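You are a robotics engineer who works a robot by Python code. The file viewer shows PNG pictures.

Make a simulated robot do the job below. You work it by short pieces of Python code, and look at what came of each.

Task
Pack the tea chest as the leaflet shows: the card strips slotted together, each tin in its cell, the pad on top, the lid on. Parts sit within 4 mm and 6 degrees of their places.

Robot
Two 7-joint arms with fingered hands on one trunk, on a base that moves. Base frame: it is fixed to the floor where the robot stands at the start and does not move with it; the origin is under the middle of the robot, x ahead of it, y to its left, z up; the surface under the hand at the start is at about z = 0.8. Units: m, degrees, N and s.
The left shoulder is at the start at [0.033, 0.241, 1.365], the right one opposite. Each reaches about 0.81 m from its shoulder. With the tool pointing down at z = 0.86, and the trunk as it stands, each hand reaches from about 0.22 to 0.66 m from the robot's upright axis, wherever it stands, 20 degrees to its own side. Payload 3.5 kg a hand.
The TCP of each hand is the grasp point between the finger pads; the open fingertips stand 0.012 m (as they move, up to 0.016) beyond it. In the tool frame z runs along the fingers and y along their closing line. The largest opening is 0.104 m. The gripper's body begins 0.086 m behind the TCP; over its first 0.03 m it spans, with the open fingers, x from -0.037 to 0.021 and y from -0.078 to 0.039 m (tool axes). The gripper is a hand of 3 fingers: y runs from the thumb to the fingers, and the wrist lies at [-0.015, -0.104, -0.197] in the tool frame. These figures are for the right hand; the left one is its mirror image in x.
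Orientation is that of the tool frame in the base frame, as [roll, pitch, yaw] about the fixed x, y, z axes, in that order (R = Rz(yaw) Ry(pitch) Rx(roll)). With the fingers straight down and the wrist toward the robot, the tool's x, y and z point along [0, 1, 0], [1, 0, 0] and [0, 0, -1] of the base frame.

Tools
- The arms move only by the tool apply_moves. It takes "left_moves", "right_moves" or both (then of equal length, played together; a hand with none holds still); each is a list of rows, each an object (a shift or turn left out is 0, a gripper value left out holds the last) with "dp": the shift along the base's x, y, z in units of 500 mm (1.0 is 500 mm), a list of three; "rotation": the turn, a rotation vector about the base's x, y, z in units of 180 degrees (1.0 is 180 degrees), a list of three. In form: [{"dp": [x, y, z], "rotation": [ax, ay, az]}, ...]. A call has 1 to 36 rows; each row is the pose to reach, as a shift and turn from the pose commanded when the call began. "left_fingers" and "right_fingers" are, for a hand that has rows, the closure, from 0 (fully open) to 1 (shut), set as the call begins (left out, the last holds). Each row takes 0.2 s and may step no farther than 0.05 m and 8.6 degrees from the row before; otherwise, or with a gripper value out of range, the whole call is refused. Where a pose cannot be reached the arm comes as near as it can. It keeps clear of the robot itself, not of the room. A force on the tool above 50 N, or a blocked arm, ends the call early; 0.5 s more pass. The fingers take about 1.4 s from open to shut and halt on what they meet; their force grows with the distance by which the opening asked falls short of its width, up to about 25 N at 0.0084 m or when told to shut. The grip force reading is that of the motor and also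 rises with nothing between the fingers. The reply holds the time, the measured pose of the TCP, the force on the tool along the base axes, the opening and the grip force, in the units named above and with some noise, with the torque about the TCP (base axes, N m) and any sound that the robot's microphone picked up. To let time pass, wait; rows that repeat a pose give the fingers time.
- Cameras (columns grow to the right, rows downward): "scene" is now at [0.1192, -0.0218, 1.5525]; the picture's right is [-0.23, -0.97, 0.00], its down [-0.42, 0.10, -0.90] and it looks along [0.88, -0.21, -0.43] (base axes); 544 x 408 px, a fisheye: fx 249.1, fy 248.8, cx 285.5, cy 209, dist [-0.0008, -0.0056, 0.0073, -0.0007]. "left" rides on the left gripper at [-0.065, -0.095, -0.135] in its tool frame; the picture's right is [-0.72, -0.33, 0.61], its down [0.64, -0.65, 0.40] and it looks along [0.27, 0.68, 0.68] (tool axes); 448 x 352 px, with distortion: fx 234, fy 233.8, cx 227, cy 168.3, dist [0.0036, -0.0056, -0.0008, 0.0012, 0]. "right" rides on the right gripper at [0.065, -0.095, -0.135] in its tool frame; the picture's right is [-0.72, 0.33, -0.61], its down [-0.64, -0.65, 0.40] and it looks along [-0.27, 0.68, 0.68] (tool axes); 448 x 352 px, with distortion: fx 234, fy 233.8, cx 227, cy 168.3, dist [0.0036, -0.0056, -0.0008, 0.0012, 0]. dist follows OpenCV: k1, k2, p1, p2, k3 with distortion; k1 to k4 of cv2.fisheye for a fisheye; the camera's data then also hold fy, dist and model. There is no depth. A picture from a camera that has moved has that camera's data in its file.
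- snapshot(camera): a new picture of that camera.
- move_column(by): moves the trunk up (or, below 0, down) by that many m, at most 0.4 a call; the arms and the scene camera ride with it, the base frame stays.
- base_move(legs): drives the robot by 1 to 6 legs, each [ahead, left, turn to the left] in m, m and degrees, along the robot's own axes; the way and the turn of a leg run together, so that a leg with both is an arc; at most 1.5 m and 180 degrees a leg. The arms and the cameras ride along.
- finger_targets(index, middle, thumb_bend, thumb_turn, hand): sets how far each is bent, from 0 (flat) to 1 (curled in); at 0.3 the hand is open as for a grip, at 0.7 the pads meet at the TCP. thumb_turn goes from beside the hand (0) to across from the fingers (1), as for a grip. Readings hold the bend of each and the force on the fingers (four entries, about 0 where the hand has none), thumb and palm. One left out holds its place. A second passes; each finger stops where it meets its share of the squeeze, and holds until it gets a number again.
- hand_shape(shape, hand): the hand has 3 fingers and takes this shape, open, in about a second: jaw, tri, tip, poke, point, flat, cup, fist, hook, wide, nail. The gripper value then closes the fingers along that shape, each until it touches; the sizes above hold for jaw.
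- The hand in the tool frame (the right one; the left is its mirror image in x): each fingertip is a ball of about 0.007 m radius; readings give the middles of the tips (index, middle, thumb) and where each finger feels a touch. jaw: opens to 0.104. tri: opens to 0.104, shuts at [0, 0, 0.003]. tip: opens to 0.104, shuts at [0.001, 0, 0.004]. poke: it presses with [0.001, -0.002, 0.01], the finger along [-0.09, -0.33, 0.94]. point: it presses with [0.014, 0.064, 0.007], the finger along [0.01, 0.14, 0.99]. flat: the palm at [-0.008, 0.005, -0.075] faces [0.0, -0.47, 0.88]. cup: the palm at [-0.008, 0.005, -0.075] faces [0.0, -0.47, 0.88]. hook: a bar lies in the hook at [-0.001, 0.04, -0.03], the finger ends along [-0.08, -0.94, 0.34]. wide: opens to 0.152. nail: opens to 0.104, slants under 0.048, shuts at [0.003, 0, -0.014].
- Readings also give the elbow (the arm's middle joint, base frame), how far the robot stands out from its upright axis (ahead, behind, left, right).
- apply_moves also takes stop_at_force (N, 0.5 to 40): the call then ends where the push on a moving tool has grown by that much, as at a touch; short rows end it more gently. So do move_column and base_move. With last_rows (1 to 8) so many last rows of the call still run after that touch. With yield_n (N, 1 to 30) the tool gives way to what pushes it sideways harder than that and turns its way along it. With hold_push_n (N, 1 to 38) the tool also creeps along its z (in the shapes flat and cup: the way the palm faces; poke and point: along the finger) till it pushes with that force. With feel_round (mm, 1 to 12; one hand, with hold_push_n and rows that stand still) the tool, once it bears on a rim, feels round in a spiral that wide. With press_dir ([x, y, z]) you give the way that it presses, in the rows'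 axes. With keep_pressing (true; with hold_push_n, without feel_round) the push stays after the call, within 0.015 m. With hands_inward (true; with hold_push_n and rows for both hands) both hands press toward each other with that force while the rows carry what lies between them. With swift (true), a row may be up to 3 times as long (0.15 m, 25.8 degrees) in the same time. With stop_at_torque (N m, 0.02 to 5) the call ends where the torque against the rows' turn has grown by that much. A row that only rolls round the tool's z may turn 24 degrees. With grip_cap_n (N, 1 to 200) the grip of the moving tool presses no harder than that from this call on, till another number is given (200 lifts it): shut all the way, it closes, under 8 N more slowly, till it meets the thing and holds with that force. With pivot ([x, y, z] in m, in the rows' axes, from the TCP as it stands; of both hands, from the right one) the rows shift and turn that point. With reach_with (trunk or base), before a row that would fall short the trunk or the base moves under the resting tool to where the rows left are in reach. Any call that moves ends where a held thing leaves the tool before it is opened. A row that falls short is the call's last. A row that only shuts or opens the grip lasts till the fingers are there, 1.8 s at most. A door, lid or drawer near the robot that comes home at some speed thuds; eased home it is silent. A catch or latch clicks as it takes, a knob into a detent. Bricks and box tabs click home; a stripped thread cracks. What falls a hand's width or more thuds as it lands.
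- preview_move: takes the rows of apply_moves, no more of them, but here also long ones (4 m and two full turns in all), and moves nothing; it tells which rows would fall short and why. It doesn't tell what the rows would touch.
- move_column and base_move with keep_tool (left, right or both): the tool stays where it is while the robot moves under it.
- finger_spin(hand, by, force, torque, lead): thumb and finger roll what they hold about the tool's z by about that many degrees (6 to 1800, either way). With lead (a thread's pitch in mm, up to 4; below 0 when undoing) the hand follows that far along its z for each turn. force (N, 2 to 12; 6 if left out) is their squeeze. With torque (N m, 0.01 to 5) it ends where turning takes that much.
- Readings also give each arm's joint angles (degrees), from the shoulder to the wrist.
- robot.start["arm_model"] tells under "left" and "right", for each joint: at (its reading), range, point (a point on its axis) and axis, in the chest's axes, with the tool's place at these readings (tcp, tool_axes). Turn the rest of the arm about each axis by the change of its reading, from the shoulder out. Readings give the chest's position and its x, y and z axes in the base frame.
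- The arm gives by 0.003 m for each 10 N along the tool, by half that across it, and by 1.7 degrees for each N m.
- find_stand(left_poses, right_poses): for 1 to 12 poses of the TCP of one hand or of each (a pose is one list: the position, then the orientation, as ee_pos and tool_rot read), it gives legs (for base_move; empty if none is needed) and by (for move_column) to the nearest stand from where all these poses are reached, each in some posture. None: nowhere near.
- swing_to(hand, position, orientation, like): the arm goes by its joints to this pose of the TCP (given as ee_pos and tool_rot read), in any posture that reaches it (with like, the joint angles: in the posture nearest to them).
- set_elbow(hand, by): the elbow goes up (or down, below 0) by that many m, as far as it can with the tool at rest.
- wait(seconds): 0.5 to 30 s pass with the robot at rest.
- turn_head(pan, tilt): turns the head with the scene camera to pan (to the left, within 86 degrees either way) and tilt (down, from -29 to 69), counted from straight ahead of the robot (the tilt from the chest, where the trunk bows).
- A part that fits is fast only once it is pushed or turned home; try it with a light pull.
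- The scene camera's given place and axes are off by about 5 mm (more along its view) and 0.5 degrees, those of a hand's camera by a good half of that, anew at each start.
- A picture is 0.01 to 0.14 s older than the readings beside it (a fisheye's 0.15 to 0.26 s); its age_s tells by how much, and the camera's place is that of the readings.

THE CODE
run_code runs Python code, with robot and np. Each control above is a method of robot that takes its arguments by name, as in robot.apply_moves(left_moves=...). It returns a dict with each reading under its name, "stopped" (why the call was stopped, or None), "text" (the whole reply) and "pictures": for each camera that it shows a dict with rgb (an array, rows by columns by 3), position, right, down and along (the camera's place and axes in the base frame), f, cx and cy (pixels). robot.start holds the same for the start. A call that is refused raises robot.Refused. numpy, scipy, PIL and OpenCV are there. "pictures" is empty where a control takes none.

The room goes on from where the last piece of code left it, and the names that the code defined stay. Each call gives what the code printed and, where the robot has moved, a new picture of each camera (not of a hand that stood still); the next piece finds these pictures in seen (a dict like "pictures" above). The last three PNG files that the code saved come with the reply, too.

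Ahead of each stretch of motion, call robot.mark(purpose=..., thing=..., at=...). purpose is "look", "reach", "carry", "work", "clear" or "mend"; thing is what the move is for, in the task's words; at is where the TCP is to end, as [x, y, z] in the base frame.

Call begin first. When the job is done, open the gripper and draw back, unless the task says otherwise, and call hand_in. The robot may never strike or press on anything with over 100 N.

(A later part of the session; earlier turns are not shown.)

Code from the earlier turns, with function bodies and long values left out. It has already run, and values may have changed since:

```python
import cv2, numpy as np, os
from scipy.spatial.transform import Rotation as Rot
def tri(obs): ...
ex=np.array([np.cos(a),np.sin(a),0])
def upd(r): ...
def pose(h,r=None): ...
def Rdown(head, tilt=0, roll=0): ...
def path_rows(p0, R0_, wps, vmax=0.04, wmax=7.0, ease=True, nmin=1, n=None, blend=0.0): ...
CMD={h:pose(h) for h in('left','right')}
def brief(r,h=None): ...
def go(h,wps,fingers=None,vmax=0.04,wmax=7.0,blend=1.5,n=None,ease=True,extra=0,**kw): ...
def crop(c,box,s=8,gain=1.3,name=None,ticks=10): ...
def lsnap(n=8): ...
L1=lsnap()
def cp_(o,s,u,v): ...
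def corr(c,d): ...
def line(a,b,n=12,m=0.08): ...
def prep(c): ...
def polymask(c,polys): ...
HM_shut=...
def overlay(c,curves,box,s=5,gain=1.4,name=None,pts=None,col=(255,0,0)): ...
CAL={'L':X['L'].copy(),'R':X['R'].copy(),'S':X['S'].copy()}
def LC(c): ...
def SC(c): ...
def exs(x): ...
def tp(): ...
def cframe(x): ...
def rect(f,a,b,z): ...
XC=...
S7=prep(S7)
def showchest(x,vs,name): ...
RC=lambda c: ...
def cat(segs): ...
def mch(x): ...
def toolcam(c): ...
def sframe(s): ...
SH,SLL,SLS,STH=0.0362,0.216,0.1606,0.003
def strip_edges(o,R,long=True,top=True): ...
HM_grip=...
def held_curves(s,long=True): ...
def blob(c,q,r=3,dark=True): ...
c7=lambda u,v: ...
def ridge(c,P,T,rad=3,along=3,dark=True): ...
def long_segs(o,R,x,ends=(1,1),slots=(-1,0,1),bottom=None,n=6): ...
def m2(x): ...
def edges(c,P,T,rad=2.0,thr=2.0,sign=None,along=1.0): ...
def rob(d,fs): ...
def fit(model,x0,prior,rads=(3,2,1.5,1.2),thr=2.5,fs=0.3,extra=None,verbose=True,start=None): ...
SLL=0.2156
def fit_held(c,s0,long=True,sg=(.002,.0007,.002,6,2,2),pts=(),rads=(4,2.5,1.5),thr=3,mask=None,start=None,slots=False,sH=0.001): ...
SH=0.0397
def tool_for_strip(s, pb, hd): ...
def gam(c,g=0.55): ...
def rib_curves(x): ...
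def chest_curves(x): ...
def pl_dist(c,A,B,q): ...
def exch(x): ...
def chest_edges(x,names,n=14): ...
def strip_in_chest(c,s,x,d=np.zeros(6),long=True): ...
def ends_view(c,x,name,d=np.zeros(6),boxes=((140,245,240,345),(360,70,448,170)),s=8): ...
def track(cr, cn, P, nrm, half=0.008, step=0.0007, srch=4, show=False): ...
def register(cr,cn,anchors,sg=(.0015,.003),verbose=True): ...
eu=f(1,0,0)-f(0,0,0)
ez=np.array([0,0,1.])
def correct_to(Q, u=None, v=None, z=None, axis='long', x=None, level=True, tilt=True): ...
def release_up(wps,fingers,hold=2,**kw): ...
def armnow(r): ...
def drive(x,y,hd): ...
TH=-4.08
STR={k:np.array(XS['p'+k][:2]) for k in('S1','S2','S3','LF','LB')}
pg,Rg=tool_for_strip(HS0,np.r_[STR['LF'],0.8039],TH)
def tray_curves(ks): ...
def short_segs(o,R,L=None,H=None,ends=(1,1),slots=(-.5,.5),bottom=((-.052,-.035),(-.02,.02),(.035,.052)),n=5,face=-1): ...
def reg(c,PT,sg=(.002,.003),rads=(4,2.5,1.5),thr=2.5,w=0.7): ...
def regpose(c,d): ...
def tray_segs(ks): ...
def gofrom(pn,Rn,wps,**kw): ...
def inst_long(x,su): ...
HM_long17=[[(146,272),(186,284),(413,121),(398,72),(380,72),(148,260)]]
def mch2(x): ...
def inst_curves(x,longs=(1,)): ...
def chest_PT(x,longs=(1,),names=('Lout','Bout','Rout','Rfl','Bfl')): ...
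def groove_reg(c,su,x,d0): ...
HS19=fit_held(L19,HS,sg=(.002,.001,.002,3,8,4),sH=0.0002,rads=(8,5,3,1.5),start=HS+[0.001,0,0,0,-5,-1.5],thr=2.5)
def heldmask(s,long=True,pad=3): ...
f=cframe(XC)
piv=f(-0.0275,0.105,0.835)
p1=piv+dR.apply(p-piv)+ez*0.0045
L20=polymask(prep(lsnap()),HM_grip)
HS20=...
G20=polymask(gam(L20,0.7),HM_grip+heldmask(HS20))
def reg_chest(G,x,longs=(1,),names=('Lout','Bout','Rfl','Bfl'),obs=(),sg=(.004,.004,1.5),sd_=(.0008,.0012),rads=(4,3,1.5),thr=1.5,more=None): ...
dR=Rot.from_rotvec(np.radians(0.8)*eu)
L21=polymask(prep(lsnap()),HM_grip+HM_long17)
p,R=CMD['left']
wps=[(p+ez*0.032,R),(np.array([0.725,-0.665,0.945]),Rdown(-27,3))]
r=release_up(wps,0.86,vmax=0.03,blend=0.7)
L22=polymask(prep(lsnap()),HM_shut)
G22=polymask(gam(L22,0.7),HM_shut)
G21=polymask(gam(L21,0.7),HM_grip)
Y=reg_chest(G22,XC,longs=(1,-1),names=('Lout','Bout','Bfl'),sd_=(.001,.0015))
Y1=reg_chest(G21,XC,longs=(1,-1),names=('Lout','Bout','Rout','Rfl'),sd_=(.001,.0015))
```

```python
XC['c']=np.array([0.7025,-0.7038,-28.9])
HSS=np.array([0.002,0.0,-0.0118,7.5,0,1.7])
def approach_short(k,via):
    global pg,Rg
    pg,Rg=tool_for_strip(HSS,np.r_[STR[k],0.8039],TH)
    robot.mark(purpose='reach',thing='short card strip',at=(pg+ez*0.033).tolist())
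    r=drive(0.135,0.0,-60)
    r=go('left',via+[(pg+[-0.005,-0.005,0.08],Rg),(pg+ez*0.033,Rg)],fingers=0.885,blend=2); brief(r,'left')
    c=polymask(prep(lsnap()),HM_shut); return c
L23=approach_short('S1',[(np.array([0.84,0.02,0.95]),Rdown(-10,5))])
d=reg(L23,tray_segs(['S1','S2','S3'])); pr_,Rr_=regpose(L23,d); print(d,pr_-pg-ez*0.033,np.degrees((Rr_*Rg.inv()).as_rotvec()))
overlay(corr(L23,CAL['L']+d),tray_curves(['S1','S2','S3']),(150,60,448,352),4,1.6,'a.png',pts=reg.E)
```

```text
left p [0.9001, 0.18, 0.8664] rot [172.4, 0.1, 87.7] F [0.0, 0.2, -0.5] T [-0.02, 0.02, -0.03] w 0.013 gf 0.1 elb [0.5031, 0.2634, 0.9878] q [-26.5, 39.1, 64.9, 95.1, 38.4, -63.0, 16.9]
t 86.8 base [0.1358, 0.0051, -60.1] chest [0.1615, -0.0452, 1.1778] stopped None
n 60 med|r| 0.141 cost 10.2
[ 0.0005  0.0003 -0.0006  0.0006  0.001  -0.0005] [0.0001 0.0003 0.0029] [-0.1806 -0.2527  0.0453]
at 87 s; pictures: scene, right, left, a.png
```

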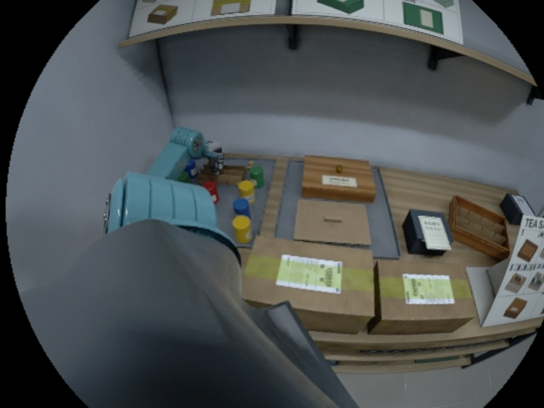

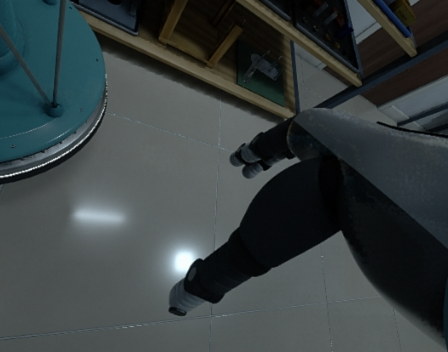

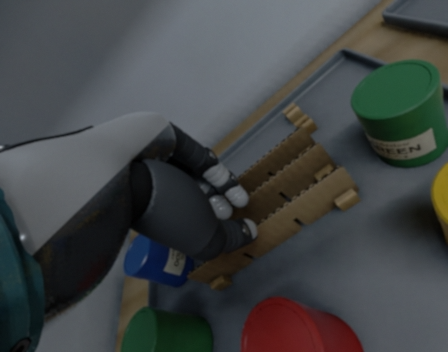

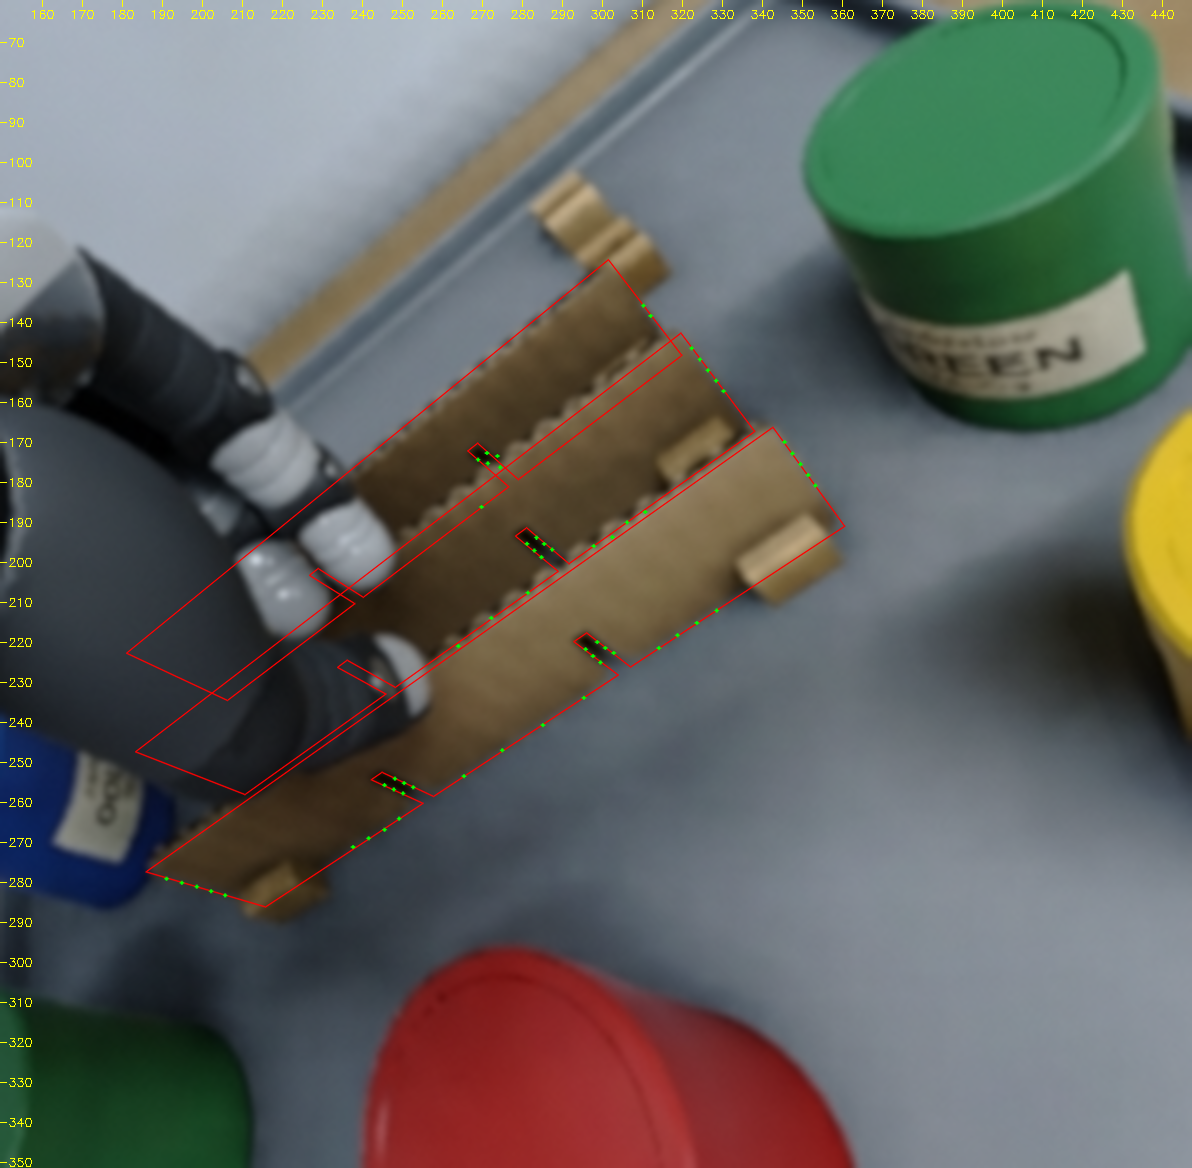

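```python
def pick_short(pr_,Rr_,endp):
    robot.mark(purpose='reach',thing='short card strip',at=pg.tolist())
    r=gofrom(pr_,Rr_,[(pg+ez*0.018,Rg),(pg,Rg)],vmax=0.008,blend=0,stop_at_force=4)
    if r['stopped']: return r
    r=upd(robot.apply_moves(left_moves=[{}],left_fingers=1.0,grip_cap_n=15)); print(r['left_fingertips'],r['left_finger forces'],r['left_ft_force'])
    if r['left_finger forces'][4]<5: return r
    p,R=CMD['left']
    wps=[(p+[0,0,0.03],R),(p+[0,0,0.09],R),(np.array([0.86,0.0,0.96]),Rdown(-50,7)),(np.array(endp),Rdown(-117,7))]
    robot.mark(purpose='carry',thing='short card strip',at=list(endp))
    r=go('left',wps[:1],vmax=0.012)
    t=robot.preview_move(left_moves=path_rows(*CMD['left'],wps[1:],blend=2,wmax=7.5))['text']; print(t)
    if t.startswith('every'): r=go('left',wps[1:],blend=2,wmax=7.5)
    brief(r,'left'); return r
r=pick_short(pr_,Rr_,[0.72,-0.275,0.95])
```

```text
NOTE: time_s: 88.8
left_ee_pos: [0.9012, 0.1802, 0.8424]
left_tool_rot: [172.6, -0.2, 87.7]
left_ft_force: [-0.4, 0.5, 1.0]
left_torque: [0.01, -0.02, 0.01]
left_grip_width: 0.0128
left_finger_force: 0.1
left_shape: jaw
left_bend: [0.66, 0.66, 0.65, 1.0]
left_finger forces: [0.0, 1.1, 0.1, 0.0, 0.0, 0.0]
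left_fingertips: [[-0.0058, 0.0133, 0.0036], [0.0111, 0.0132, 0.005], [-0.0002, -0.0144, 0.0021]]
le
at 89 s; pictures: scene, left
```

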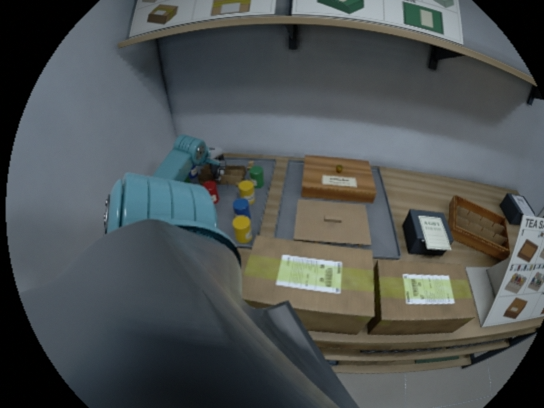

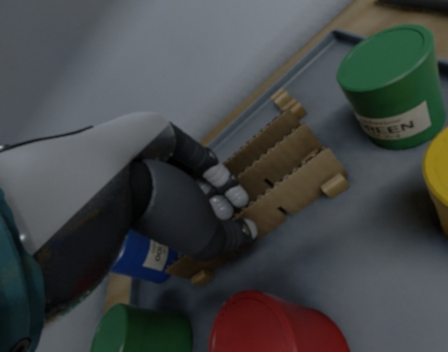

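```python
print(r['text'][:900]); print(r['stopped'])
p,R=pose('left')
for t in r.get('left_touch',[]): print(t)
L24=polymask(prep(lsnap()),HM_shut)
d=reg(L24,tray_segs(['S1','S2','S3'])); pr_,Rr_=regpose(L24,d); print(d,pr_-pg)
overlay(corr(L24,CAL['L']+d),tray_curves(['S1','S2','S3']),(150,80,370,310),5,1.8,'a.png',pts=reg.E)
```

```text
time_s: 88.8
left_ee_pos: [0.9012, 0.1802, 0.8424]
left_tool_rot: [172.6, -0.2, 87.7]
left_ft_force: [-0.4, 0.5, 1.0]
left_torque: [0.01, -0.02, 0.01]
left_grip_width: 0.0128
left_finger_force: 0.1
left_shape: jaw
left_bend: [0.66, 0.66, 0.65, 1.0]
left_finger forces: [0.0, 1.1, 0.1, 0.0, 0.0, 0.0]
left_fingertips: [[-0.0058, 0.0133, 0.0036], [0.0111, 0.0132, 0.005], [-0.0002, -0.0144, 0.0021]]
left_touch: [-, [0.0115, 0.0288, 0.0016], -]
left_joint angles: [-25.0, 38.0, 62.0, 92.5, 36.9, -59.7, 16.2]
left_elbow: [0.5023, 0.2589, 0.9818]
right_ee_pos: [-0.1961, -0.2832, 0.6094]
right_tool_rot: [-170.2, 0.1, 55.1]
right_ft_force: [0.4, -0.6, 0.0]
right_torque: [0.02, 0.0, 0.03]
right_grip_width: 0.1036
right_finger_force: 0.1
right_shape: jaw
right_bend: [0.3, 0.3, 0.3, 0.97]
right_finger forces: [0.0, 0.0, 0.1, 0.1, 0.0, 0.1]
right_fingertips: [[0.0066, 0.0576, 0.0029], [-0.0113, 0.0584,
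stopped in row 6 (left hand): the force on the tool changed by as much as was asked; the commanded pose now lies on the row's line, as far along as the tool got
None
[0.0115, 0.0288, 0.0016]
None
n 39 med|r| 0.262 cost 15.0
[ 0.0007 -0.001   0.0006 -0.0004 -0.0004 -0.0005] [0.0012 0.     0.0104]
at 89 s; pictures: a.png
```

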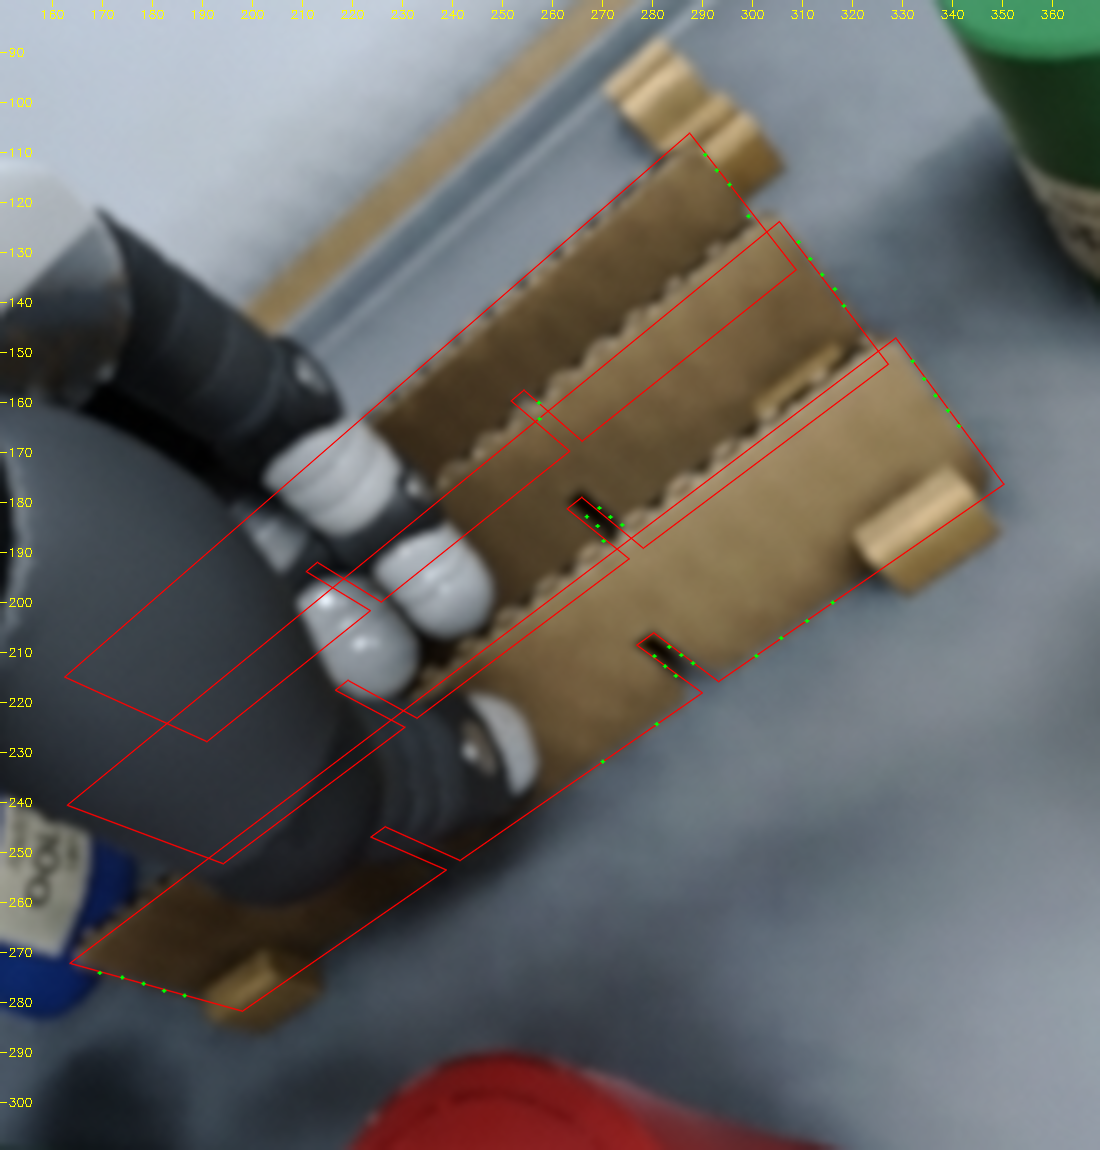

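```python
pg,Rg=tool_for_strip(HSS,np.r_[STR['S3'],0.8039],TH)
robot.mark(purpose='mend',thing='short card strip',at=(pg+ez*0.03).tolist())
r=gofrom(pr_,Rr_,[(pr_+ez*0.026,Rg),(pg+ez*0.036,Rg),(pg+ez*0.03,Rg)],vmax=0.02,blend=0.5); brief(r,'left')
L25=polymask(prep(lsnap()),HM_shut)
d=reg(L25,tray_segs(['S1','S2','S3'])); pr_,Rr_=regpose(L25,d); print(d,pr_-pg-ez*0.03)
overlay(corr(L25,CAL['L']+d),tray_curves(['S1','S2','S3']),(150,100,448,352),4,1.8,'a.png',pts=reg.E)
```

```text
left p [0.9617, 0.1748, 0.8613] rot [172.7, -0.1, 87.7] F [0.0, 0.1, -0.4] T [-0.02, 0.02, -0.04] w 0.0127 gf 0.0 elb [0.5605, 0.2418, 1.01] q [-18.6, 49.7, 57.8, 76.7, 40.2, -57.5, 13.4]
t 90.8 base [0.1358, 0.0051, -60.1] chest [0.1615, -0.0452, 1.1778] stopped None
n 83 med|r| 0.327 cost 41.0
[ 0.0013 -0.0004  0.0003 -0.0019 -0.0008 -0.0002] [-0.0005 -0.0007 -0.0008]
at 91 s; pictures: scene, left, a.png
```

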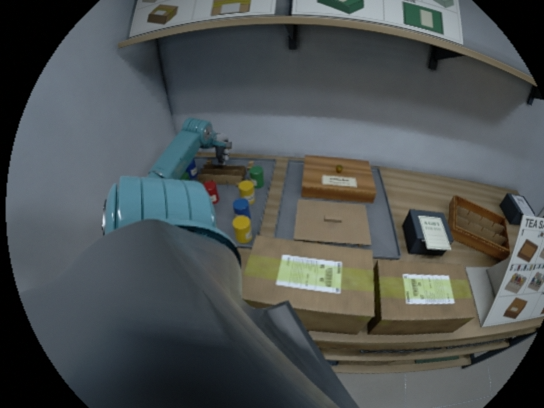

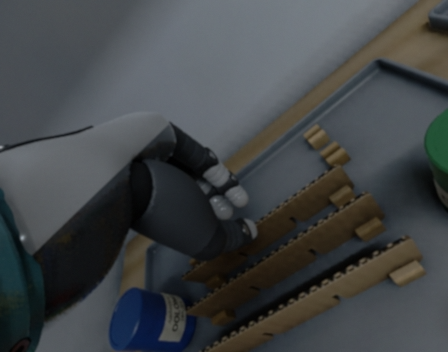

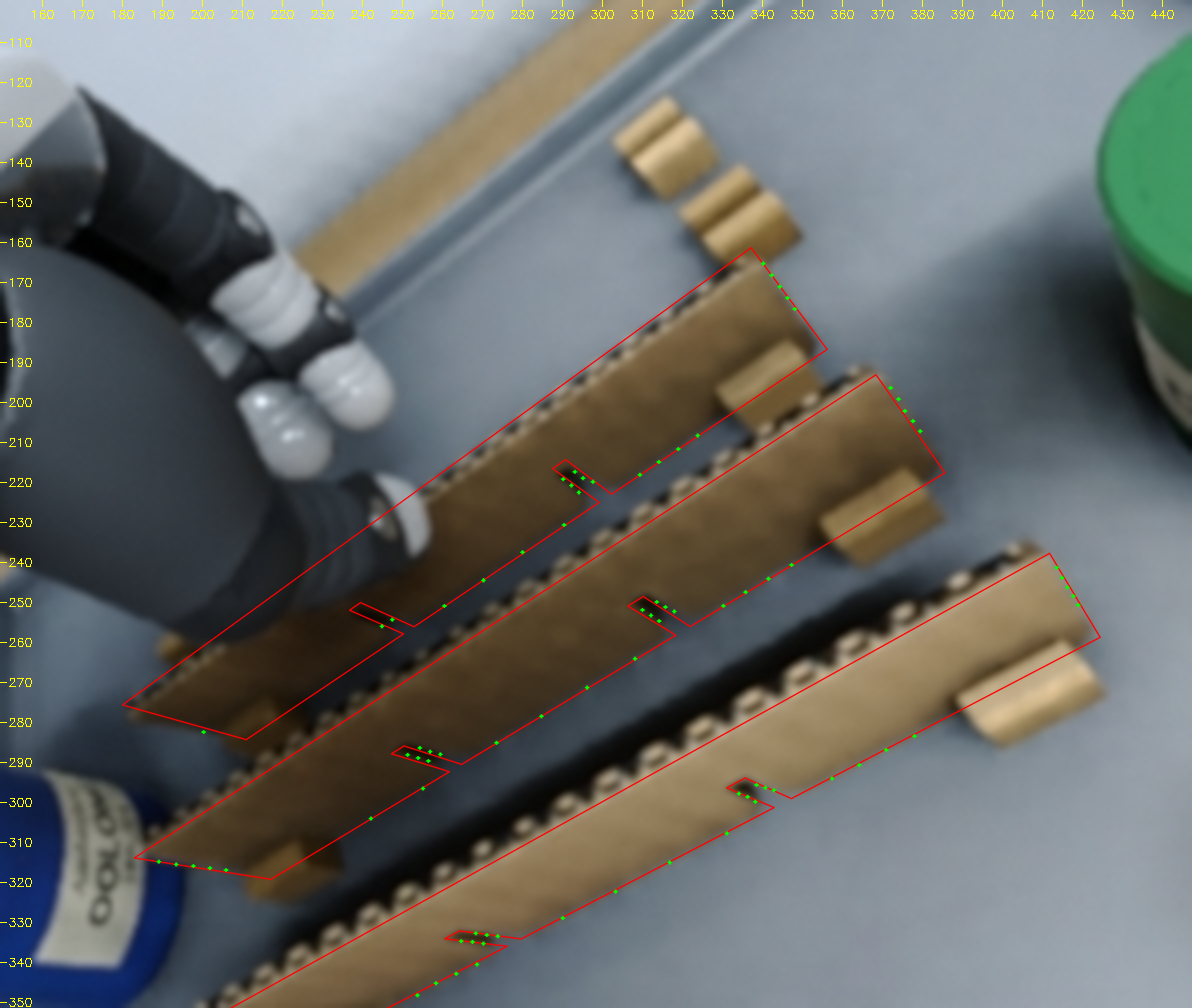

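```python
HSS=np.array([0.002,0.0,-0.0105,5,0,1.7])
pg,Rg=tool_for_strip(HSS,np.r_[STR['S3'],0.8039],TH); pg=pg-ex*0.001
r=pick_short(pr_,Rr_,[0.72,-0.275,0.95]); print(r['left_fingertips'],r['left_finger forces'])
```

```text
[[-0.0057, 0.0041, 0.0048], [0.0108, 0.006, 0.0025], [-0.0002, -0.0078, 0.0021]] [7.3, 2.3, 0.1, 0.0, 9.4, 0.0] [1.0, 0.1, 0.0]
every row is in reach
left fingertips at the last pose, as now bent (base frame): [[0.712, -0.278, 0.946], [0.726, -0.286, 0.947], [0.723, -0.268, 0.946]]
left p [0.7195, -0.2739, 0.9483] rot [173.1, 0.2, -26.8] F [0.3, 0.2, 0.2] T [0.02, 0.03, 0.01] w 0.0 gf 14.6 elb [0.6595, 0.0696, 1.0584] q [48.6, 56.7, -21.5, 83.4, 94.4, -79.1, -48.4]
t 100.0 base [0.1358, 0.0051, -60.1] chest [0.1626, -0.0456, 1.1768] stopped None
[[-0.006, 0.0044, 0.0042], [0.0106, 0.0075, 0.003], [0.0008, -0.0078, 0.0022]] [8.3, 5.1, 0.1, 0.0, 13.1, 0.0]
at 100 s; pictures: scene, left
```

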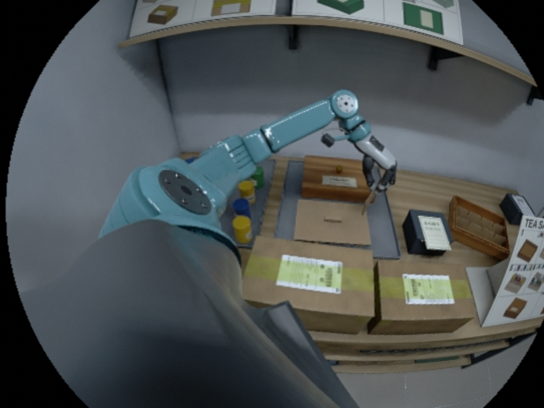

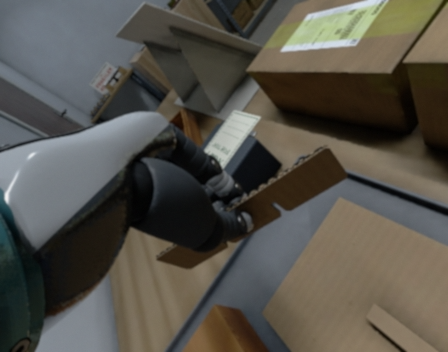

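```python
c1=lambda u,v:cp_((110,0),4,u,v); s7=lambda u,v:cp_((200,80),4,u,v)
for nm,a,b in [('card FR',c1(653,650),s7(328,637)),('card FL',c1(643,790),s7(197,627)),('card BL',c1(459,800),s7(232,490)),('card BR',c1(477,675),s7(352,496)),('box BL',c1(425,832),s7(218,466))]:
    print(nm,tri([(LC(L1),a),(SC(S7),b)]))
L26=polymask(prep(lsnap()),HM_grip)
def strip_edges(o,R,long=True,top=True):
    L=SLL if long else SLS; f=lambda a,b,n=-STH/2:o+R.apply([n,a,b])
    segs=[line(f(-L/2,0),f(-L/2,-SH),8,0.2),line(f(L/2,0),f(L/2,-SH),8,0.2)]
    if long: segs+=[line(f(-L/2,-SH),f(L/2,-SH),36,0.04)]
    else:
        segs+=[line(f(a,-SH),f(b,-SH),8,0) for a,b in((-.075,-.035),(-.02,.02),(.035,.075))]
        for sg_ in(-1,1): segs.append(line(f(-.0275+sg_*0.0016,-SH+0.007),f(-.0275+sg_*0.0016,-SH+0.016),4,0))
    return cat(segs)
HS=fit_held(L26,HSS,long=False,sg=(.002,.001,.002,3,3,5),sH=0.0002,rads=(10,6,3,1.5),start=HSS+[0,0,0,0,0,4])
overlay(toolcam(L26),held_curves(HS,False),(130,100,400,300),5,1.8,'a.png',pts=fit_held.E)
```

```text
card FR (array([ 0.5829, -0.49  ,  0.8716]), [array([-0.1, -0. ]), array([-0.,  0.])])
card FL (array([ 0.5878, -0.4117,  0.8723]), [array([0.3, 0.1]), array([ 0.1, -0.3])])
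card BL (array([ 0.6994, -0.4211,  0.8799]), [array([0.2, 0.1]), array([ 0.1, -0.2])])
card BR (array([ 0.6973, -0.5011,  0.8777]), [array([-0.1, -0.1]), array([-0. ,  0.1])])
box BL (array([ 0.7273, -0.4076,  0.8754]), [array([-0., -0.]), array([0., 0.])])
held [ 0.0019 -0.0001 -0.0068  2.8316  0.6329  6.4745] sd [0.0001 0.0003 0.0004 0.3203 0.3408 0.1656] dsd 0.0 dH -0.0001 
res [-0.3 -0.2 -0.1 -0.1 -0.   0.1  0.2  0.4  0.6  0.3  0.3  0.1 -0.1 -0.4 -0.7 -0.7  0.  -0.   0.1 -0.   0.   0.1 -0.  -0.  -0.  -0.  -0.   0.  -0.1
 -0.1 -0.1 -0.1 -0.1 -0.2 -0.1  0.1  0.1  0.  -0.1  0.3 -0.2 -0.3 -0.4] top [-0.1 -0.1 -0.1 -0.1  0.2  0.2  0.2  0.2  0.5  0.9  0.9  0.9]
at 100 s; pictures: a.png
```

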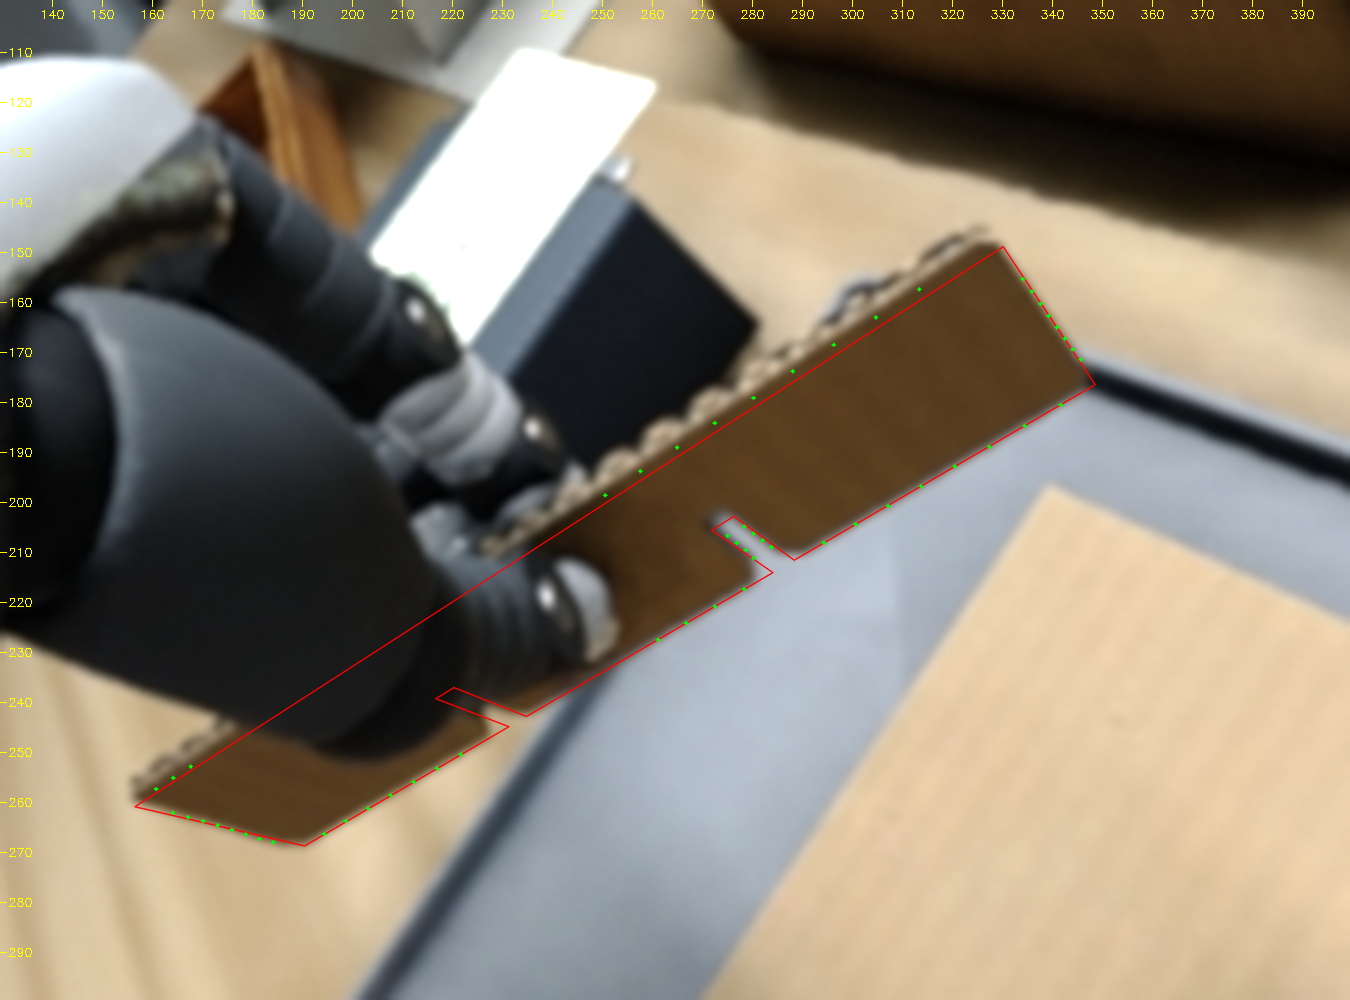

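```python
def fit_held(c,s0,long=True,sg=(.002,.0007,.002,6,2,2),rads=(4,2.5,1.5),thr=2.5,mask=None,start=None,top=None):
    c=polymask(dict(c),HM_grip+(mask or [])); tc=toolcam(c); L=SLL if long else SLS
    def m(x):
        o,R=sframe(x['s']); f=lambda a,n:o+R.apply([n,a,0]); out=[(tc,*strip_edges(o,R,long,top=False),0.8)]
        if top=='front': out.append((tc,*cat([line(f(-L/2+.006,-STH/2),f(-.015,-STH/2),10),line(f(.066,-STH/2),f(L/2-.004,-STH/2),3)]),0.4))
        return out
    st,sd,E,rr=fit(m,dict(s=np.array(s0,float)),dict(s=np.array(sg)),rads=rads,thr=thr,verbose=False,start=None if start is None else dict(s=np.array(start,float)),fs=0.4)
    print('held',st['s'],'sd',sd['s'],'n',len(rr[0]),'rms',np.std(rr[0]).round(2))
    fit_held.E=np.vstack([e[0][e[2]] for e in E]); return st['s']
HS=fit_held(L26,HSS,long=False,sg=(.002,.001,.002,3,3,5),start=HS)
robot.mark(purpose='carry',thing='short card strip',at=[0.685,-0.725,0.95])
r=drive(0.10,-0.45,-60); brief(r,'left')
L27=polymask(prep(lsnap()),HM_grip)
HS=fit_held(L27,HS,long=False,sg=(.002,.001,.002,3,3,3))
G27=polymask(gam(L27,0.7),HM_grip+heldmask(HS,False))
overlay(toolcam(G27),held_curves(HS,False),(130,40,448,352),4,1.3,'a.png',pts=fit_held.E)
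overlay(LC(G27),chest_curves(XC)+inst_curves(XC,(1,-1)),(130,40,448,352),4,1.3,'b.png')
```

```text
held [ 0.0016  0.001  -0.0078  5.28    1.0877  6.3008] sd [0.0002 0.0004 0.0005 0.7776 0.3255 0.1589] n 43 rms 0.14
left p [0.6832, -0.7271, 0.9471] rot [173.0, 0.2, -27.3] F [-0.2, -0.5, 0.0] T [0.0, -0.01, 0.02] w 0.0 gf 14.9 elb [0.6251, -0.3841, 1.0591] q [48.5, 56.7, -21.4, 83.6, 94.4, -79.1, -48.3]
t 103.0 base [0.1021, -0.4522, -60.2] chest [0.1271, -0.4953, 1.1778] stopped None
held [ 0.0014 -0.0001 -0.0097  5.1091  1.1949  5.5226] sd [0.0002 0.0004 0.0005 0.7817 0.3185 0.156 ] n 39 rms 0.22
at 103 s; pictures: scene, right, left, a.png, b.png
```

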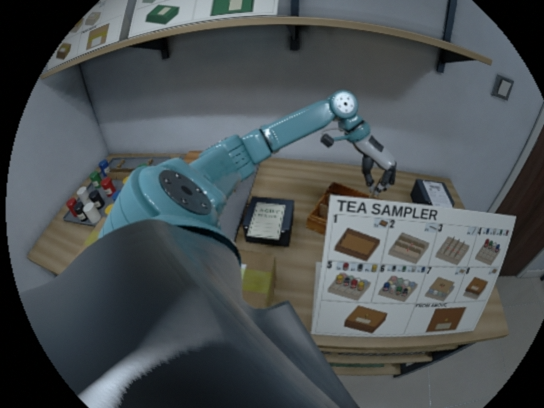

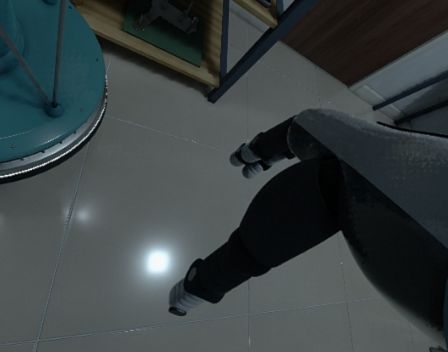

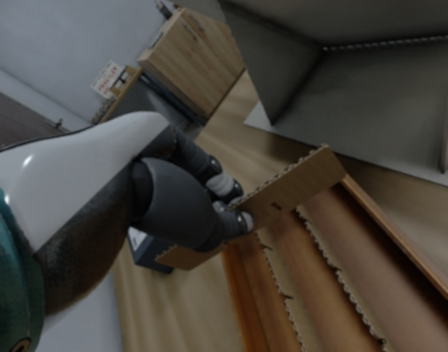

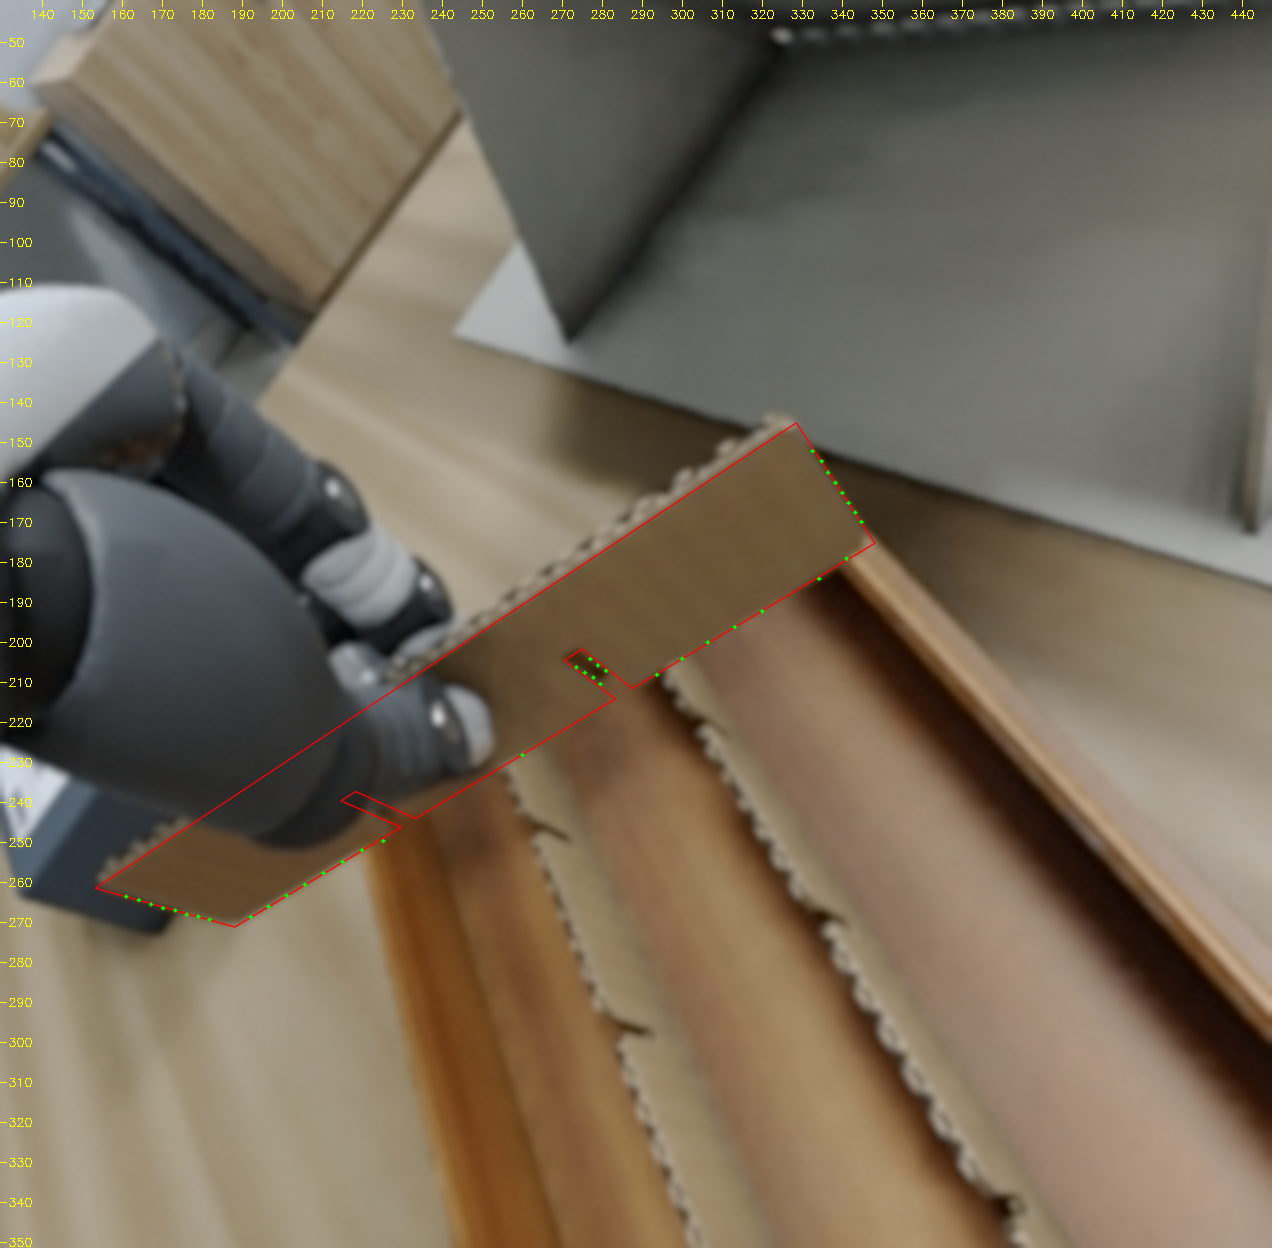

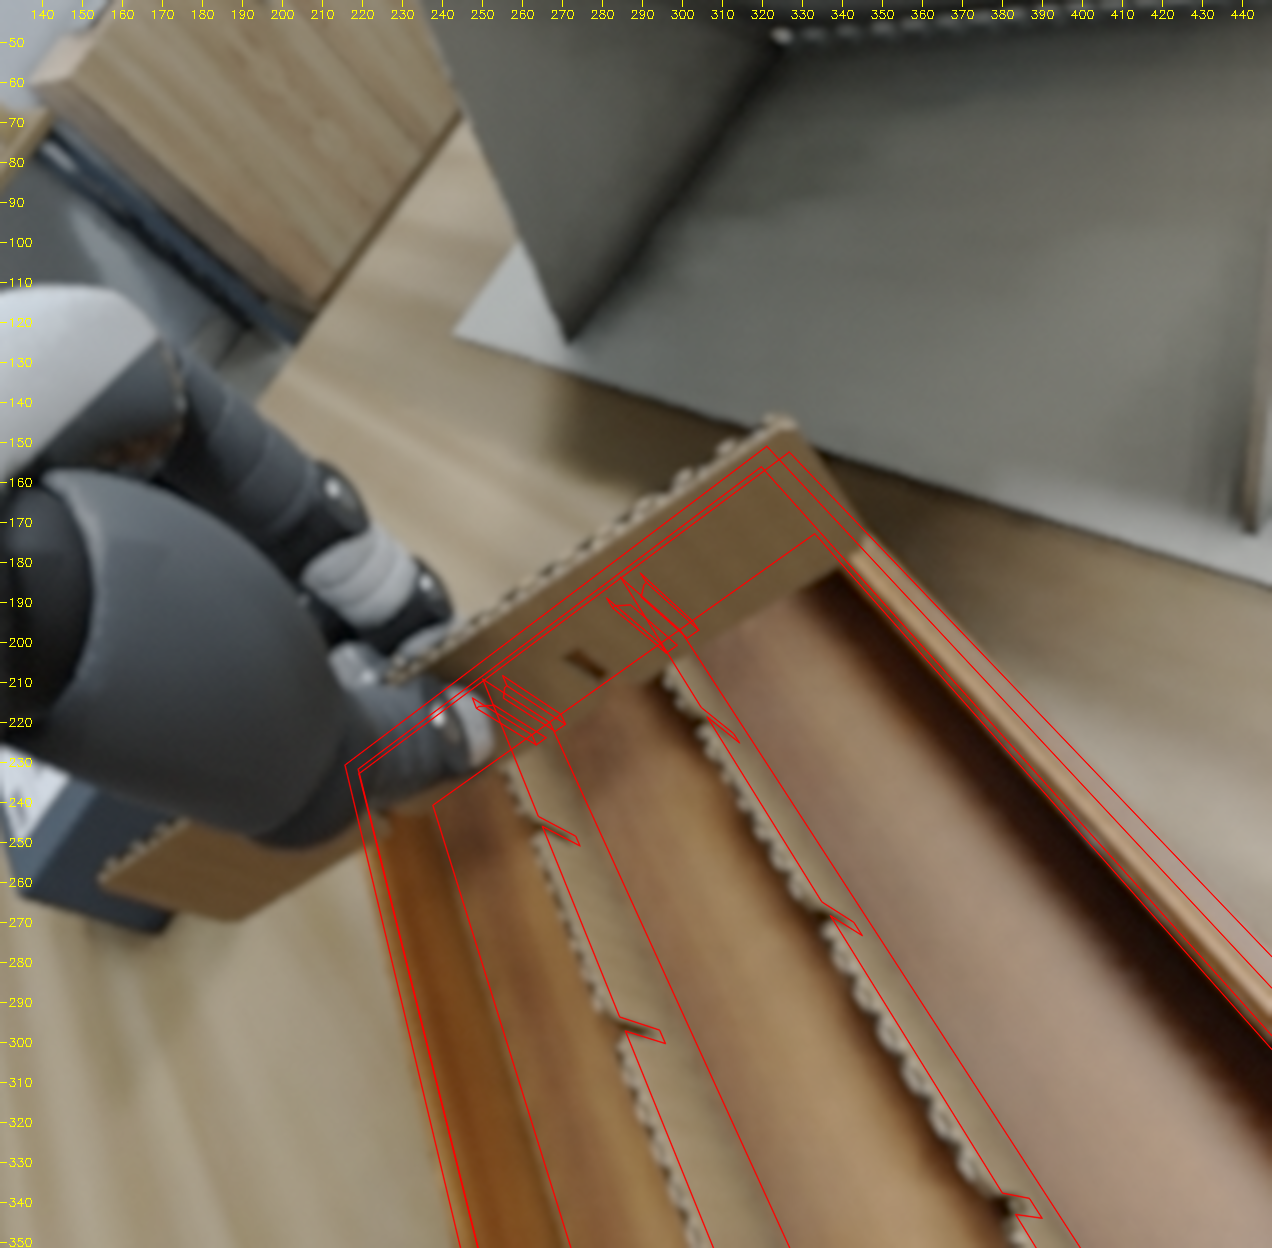

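```python
f=cframe(XC); eu=f(1,0,0)-f(0,0,0); ev=f(0,1,0)-f(0,0,0)
pt,Rt=tool_for_strip(HS,f(0,-0.055,0.857),XC['c'][2]-90); print(pt,Rt.as_euler('xyz',degrees=True))
robot.mark(purpose='carry',thing='short card strip',at=pt.tolist())
r=go('left',[(pt+ez*0.025,Rt),(pt,Rt)],vmax=0.02,blend=1); brief(r,'left')
L28=polymask(prep(lsnap()),HM_grip)
HS=fit_held(L28,HS,long=False,sg=(.002,.001,.002,3,3,3))
G28=polymask(gam(L28,0.7),HM_grip+heldmask(HS,False))
overlay(toolcam(G28),held_curves(HS,False),(140,100,420,352),5,1.3,'a.png',pts=fit_held.E)
overlay(LC(G28),chest_curves(XC)+inst_curves(XC,(1,-1)),(140,100,420,352),5,1.3,'b.png')
```

```text
[ 0.674  -0.7522  0.8871] [174.9554   1.4374 -23.4369]
left p [0.6729, -0.7524, 0.8898] rot [174.9, 1.4, -23.2] F [0.0, 0.2, -0.2] T [-0.02, 0.02, -0.01] w 0.0 gf 15.0 elb [0.6136, -0.4023, 1.0343] q [46.4, 51.3, -25.2, 80.5, 87.6, -72.9, -46.3]
t 104.6 base [0.1021, -0.4526, -60.2] chest [0.1269, -0.4954, 1.1778] stopped None
held [ 0.0016  0.0004 -0.0089  5.7843  0.9146  4.621 ] sd [0.0001 0.0004 0.0005 0.7863 0.3199 0.1548] n 38 rms 0.19
at 105 s; pictures: scene, left, a.png, b.png
```

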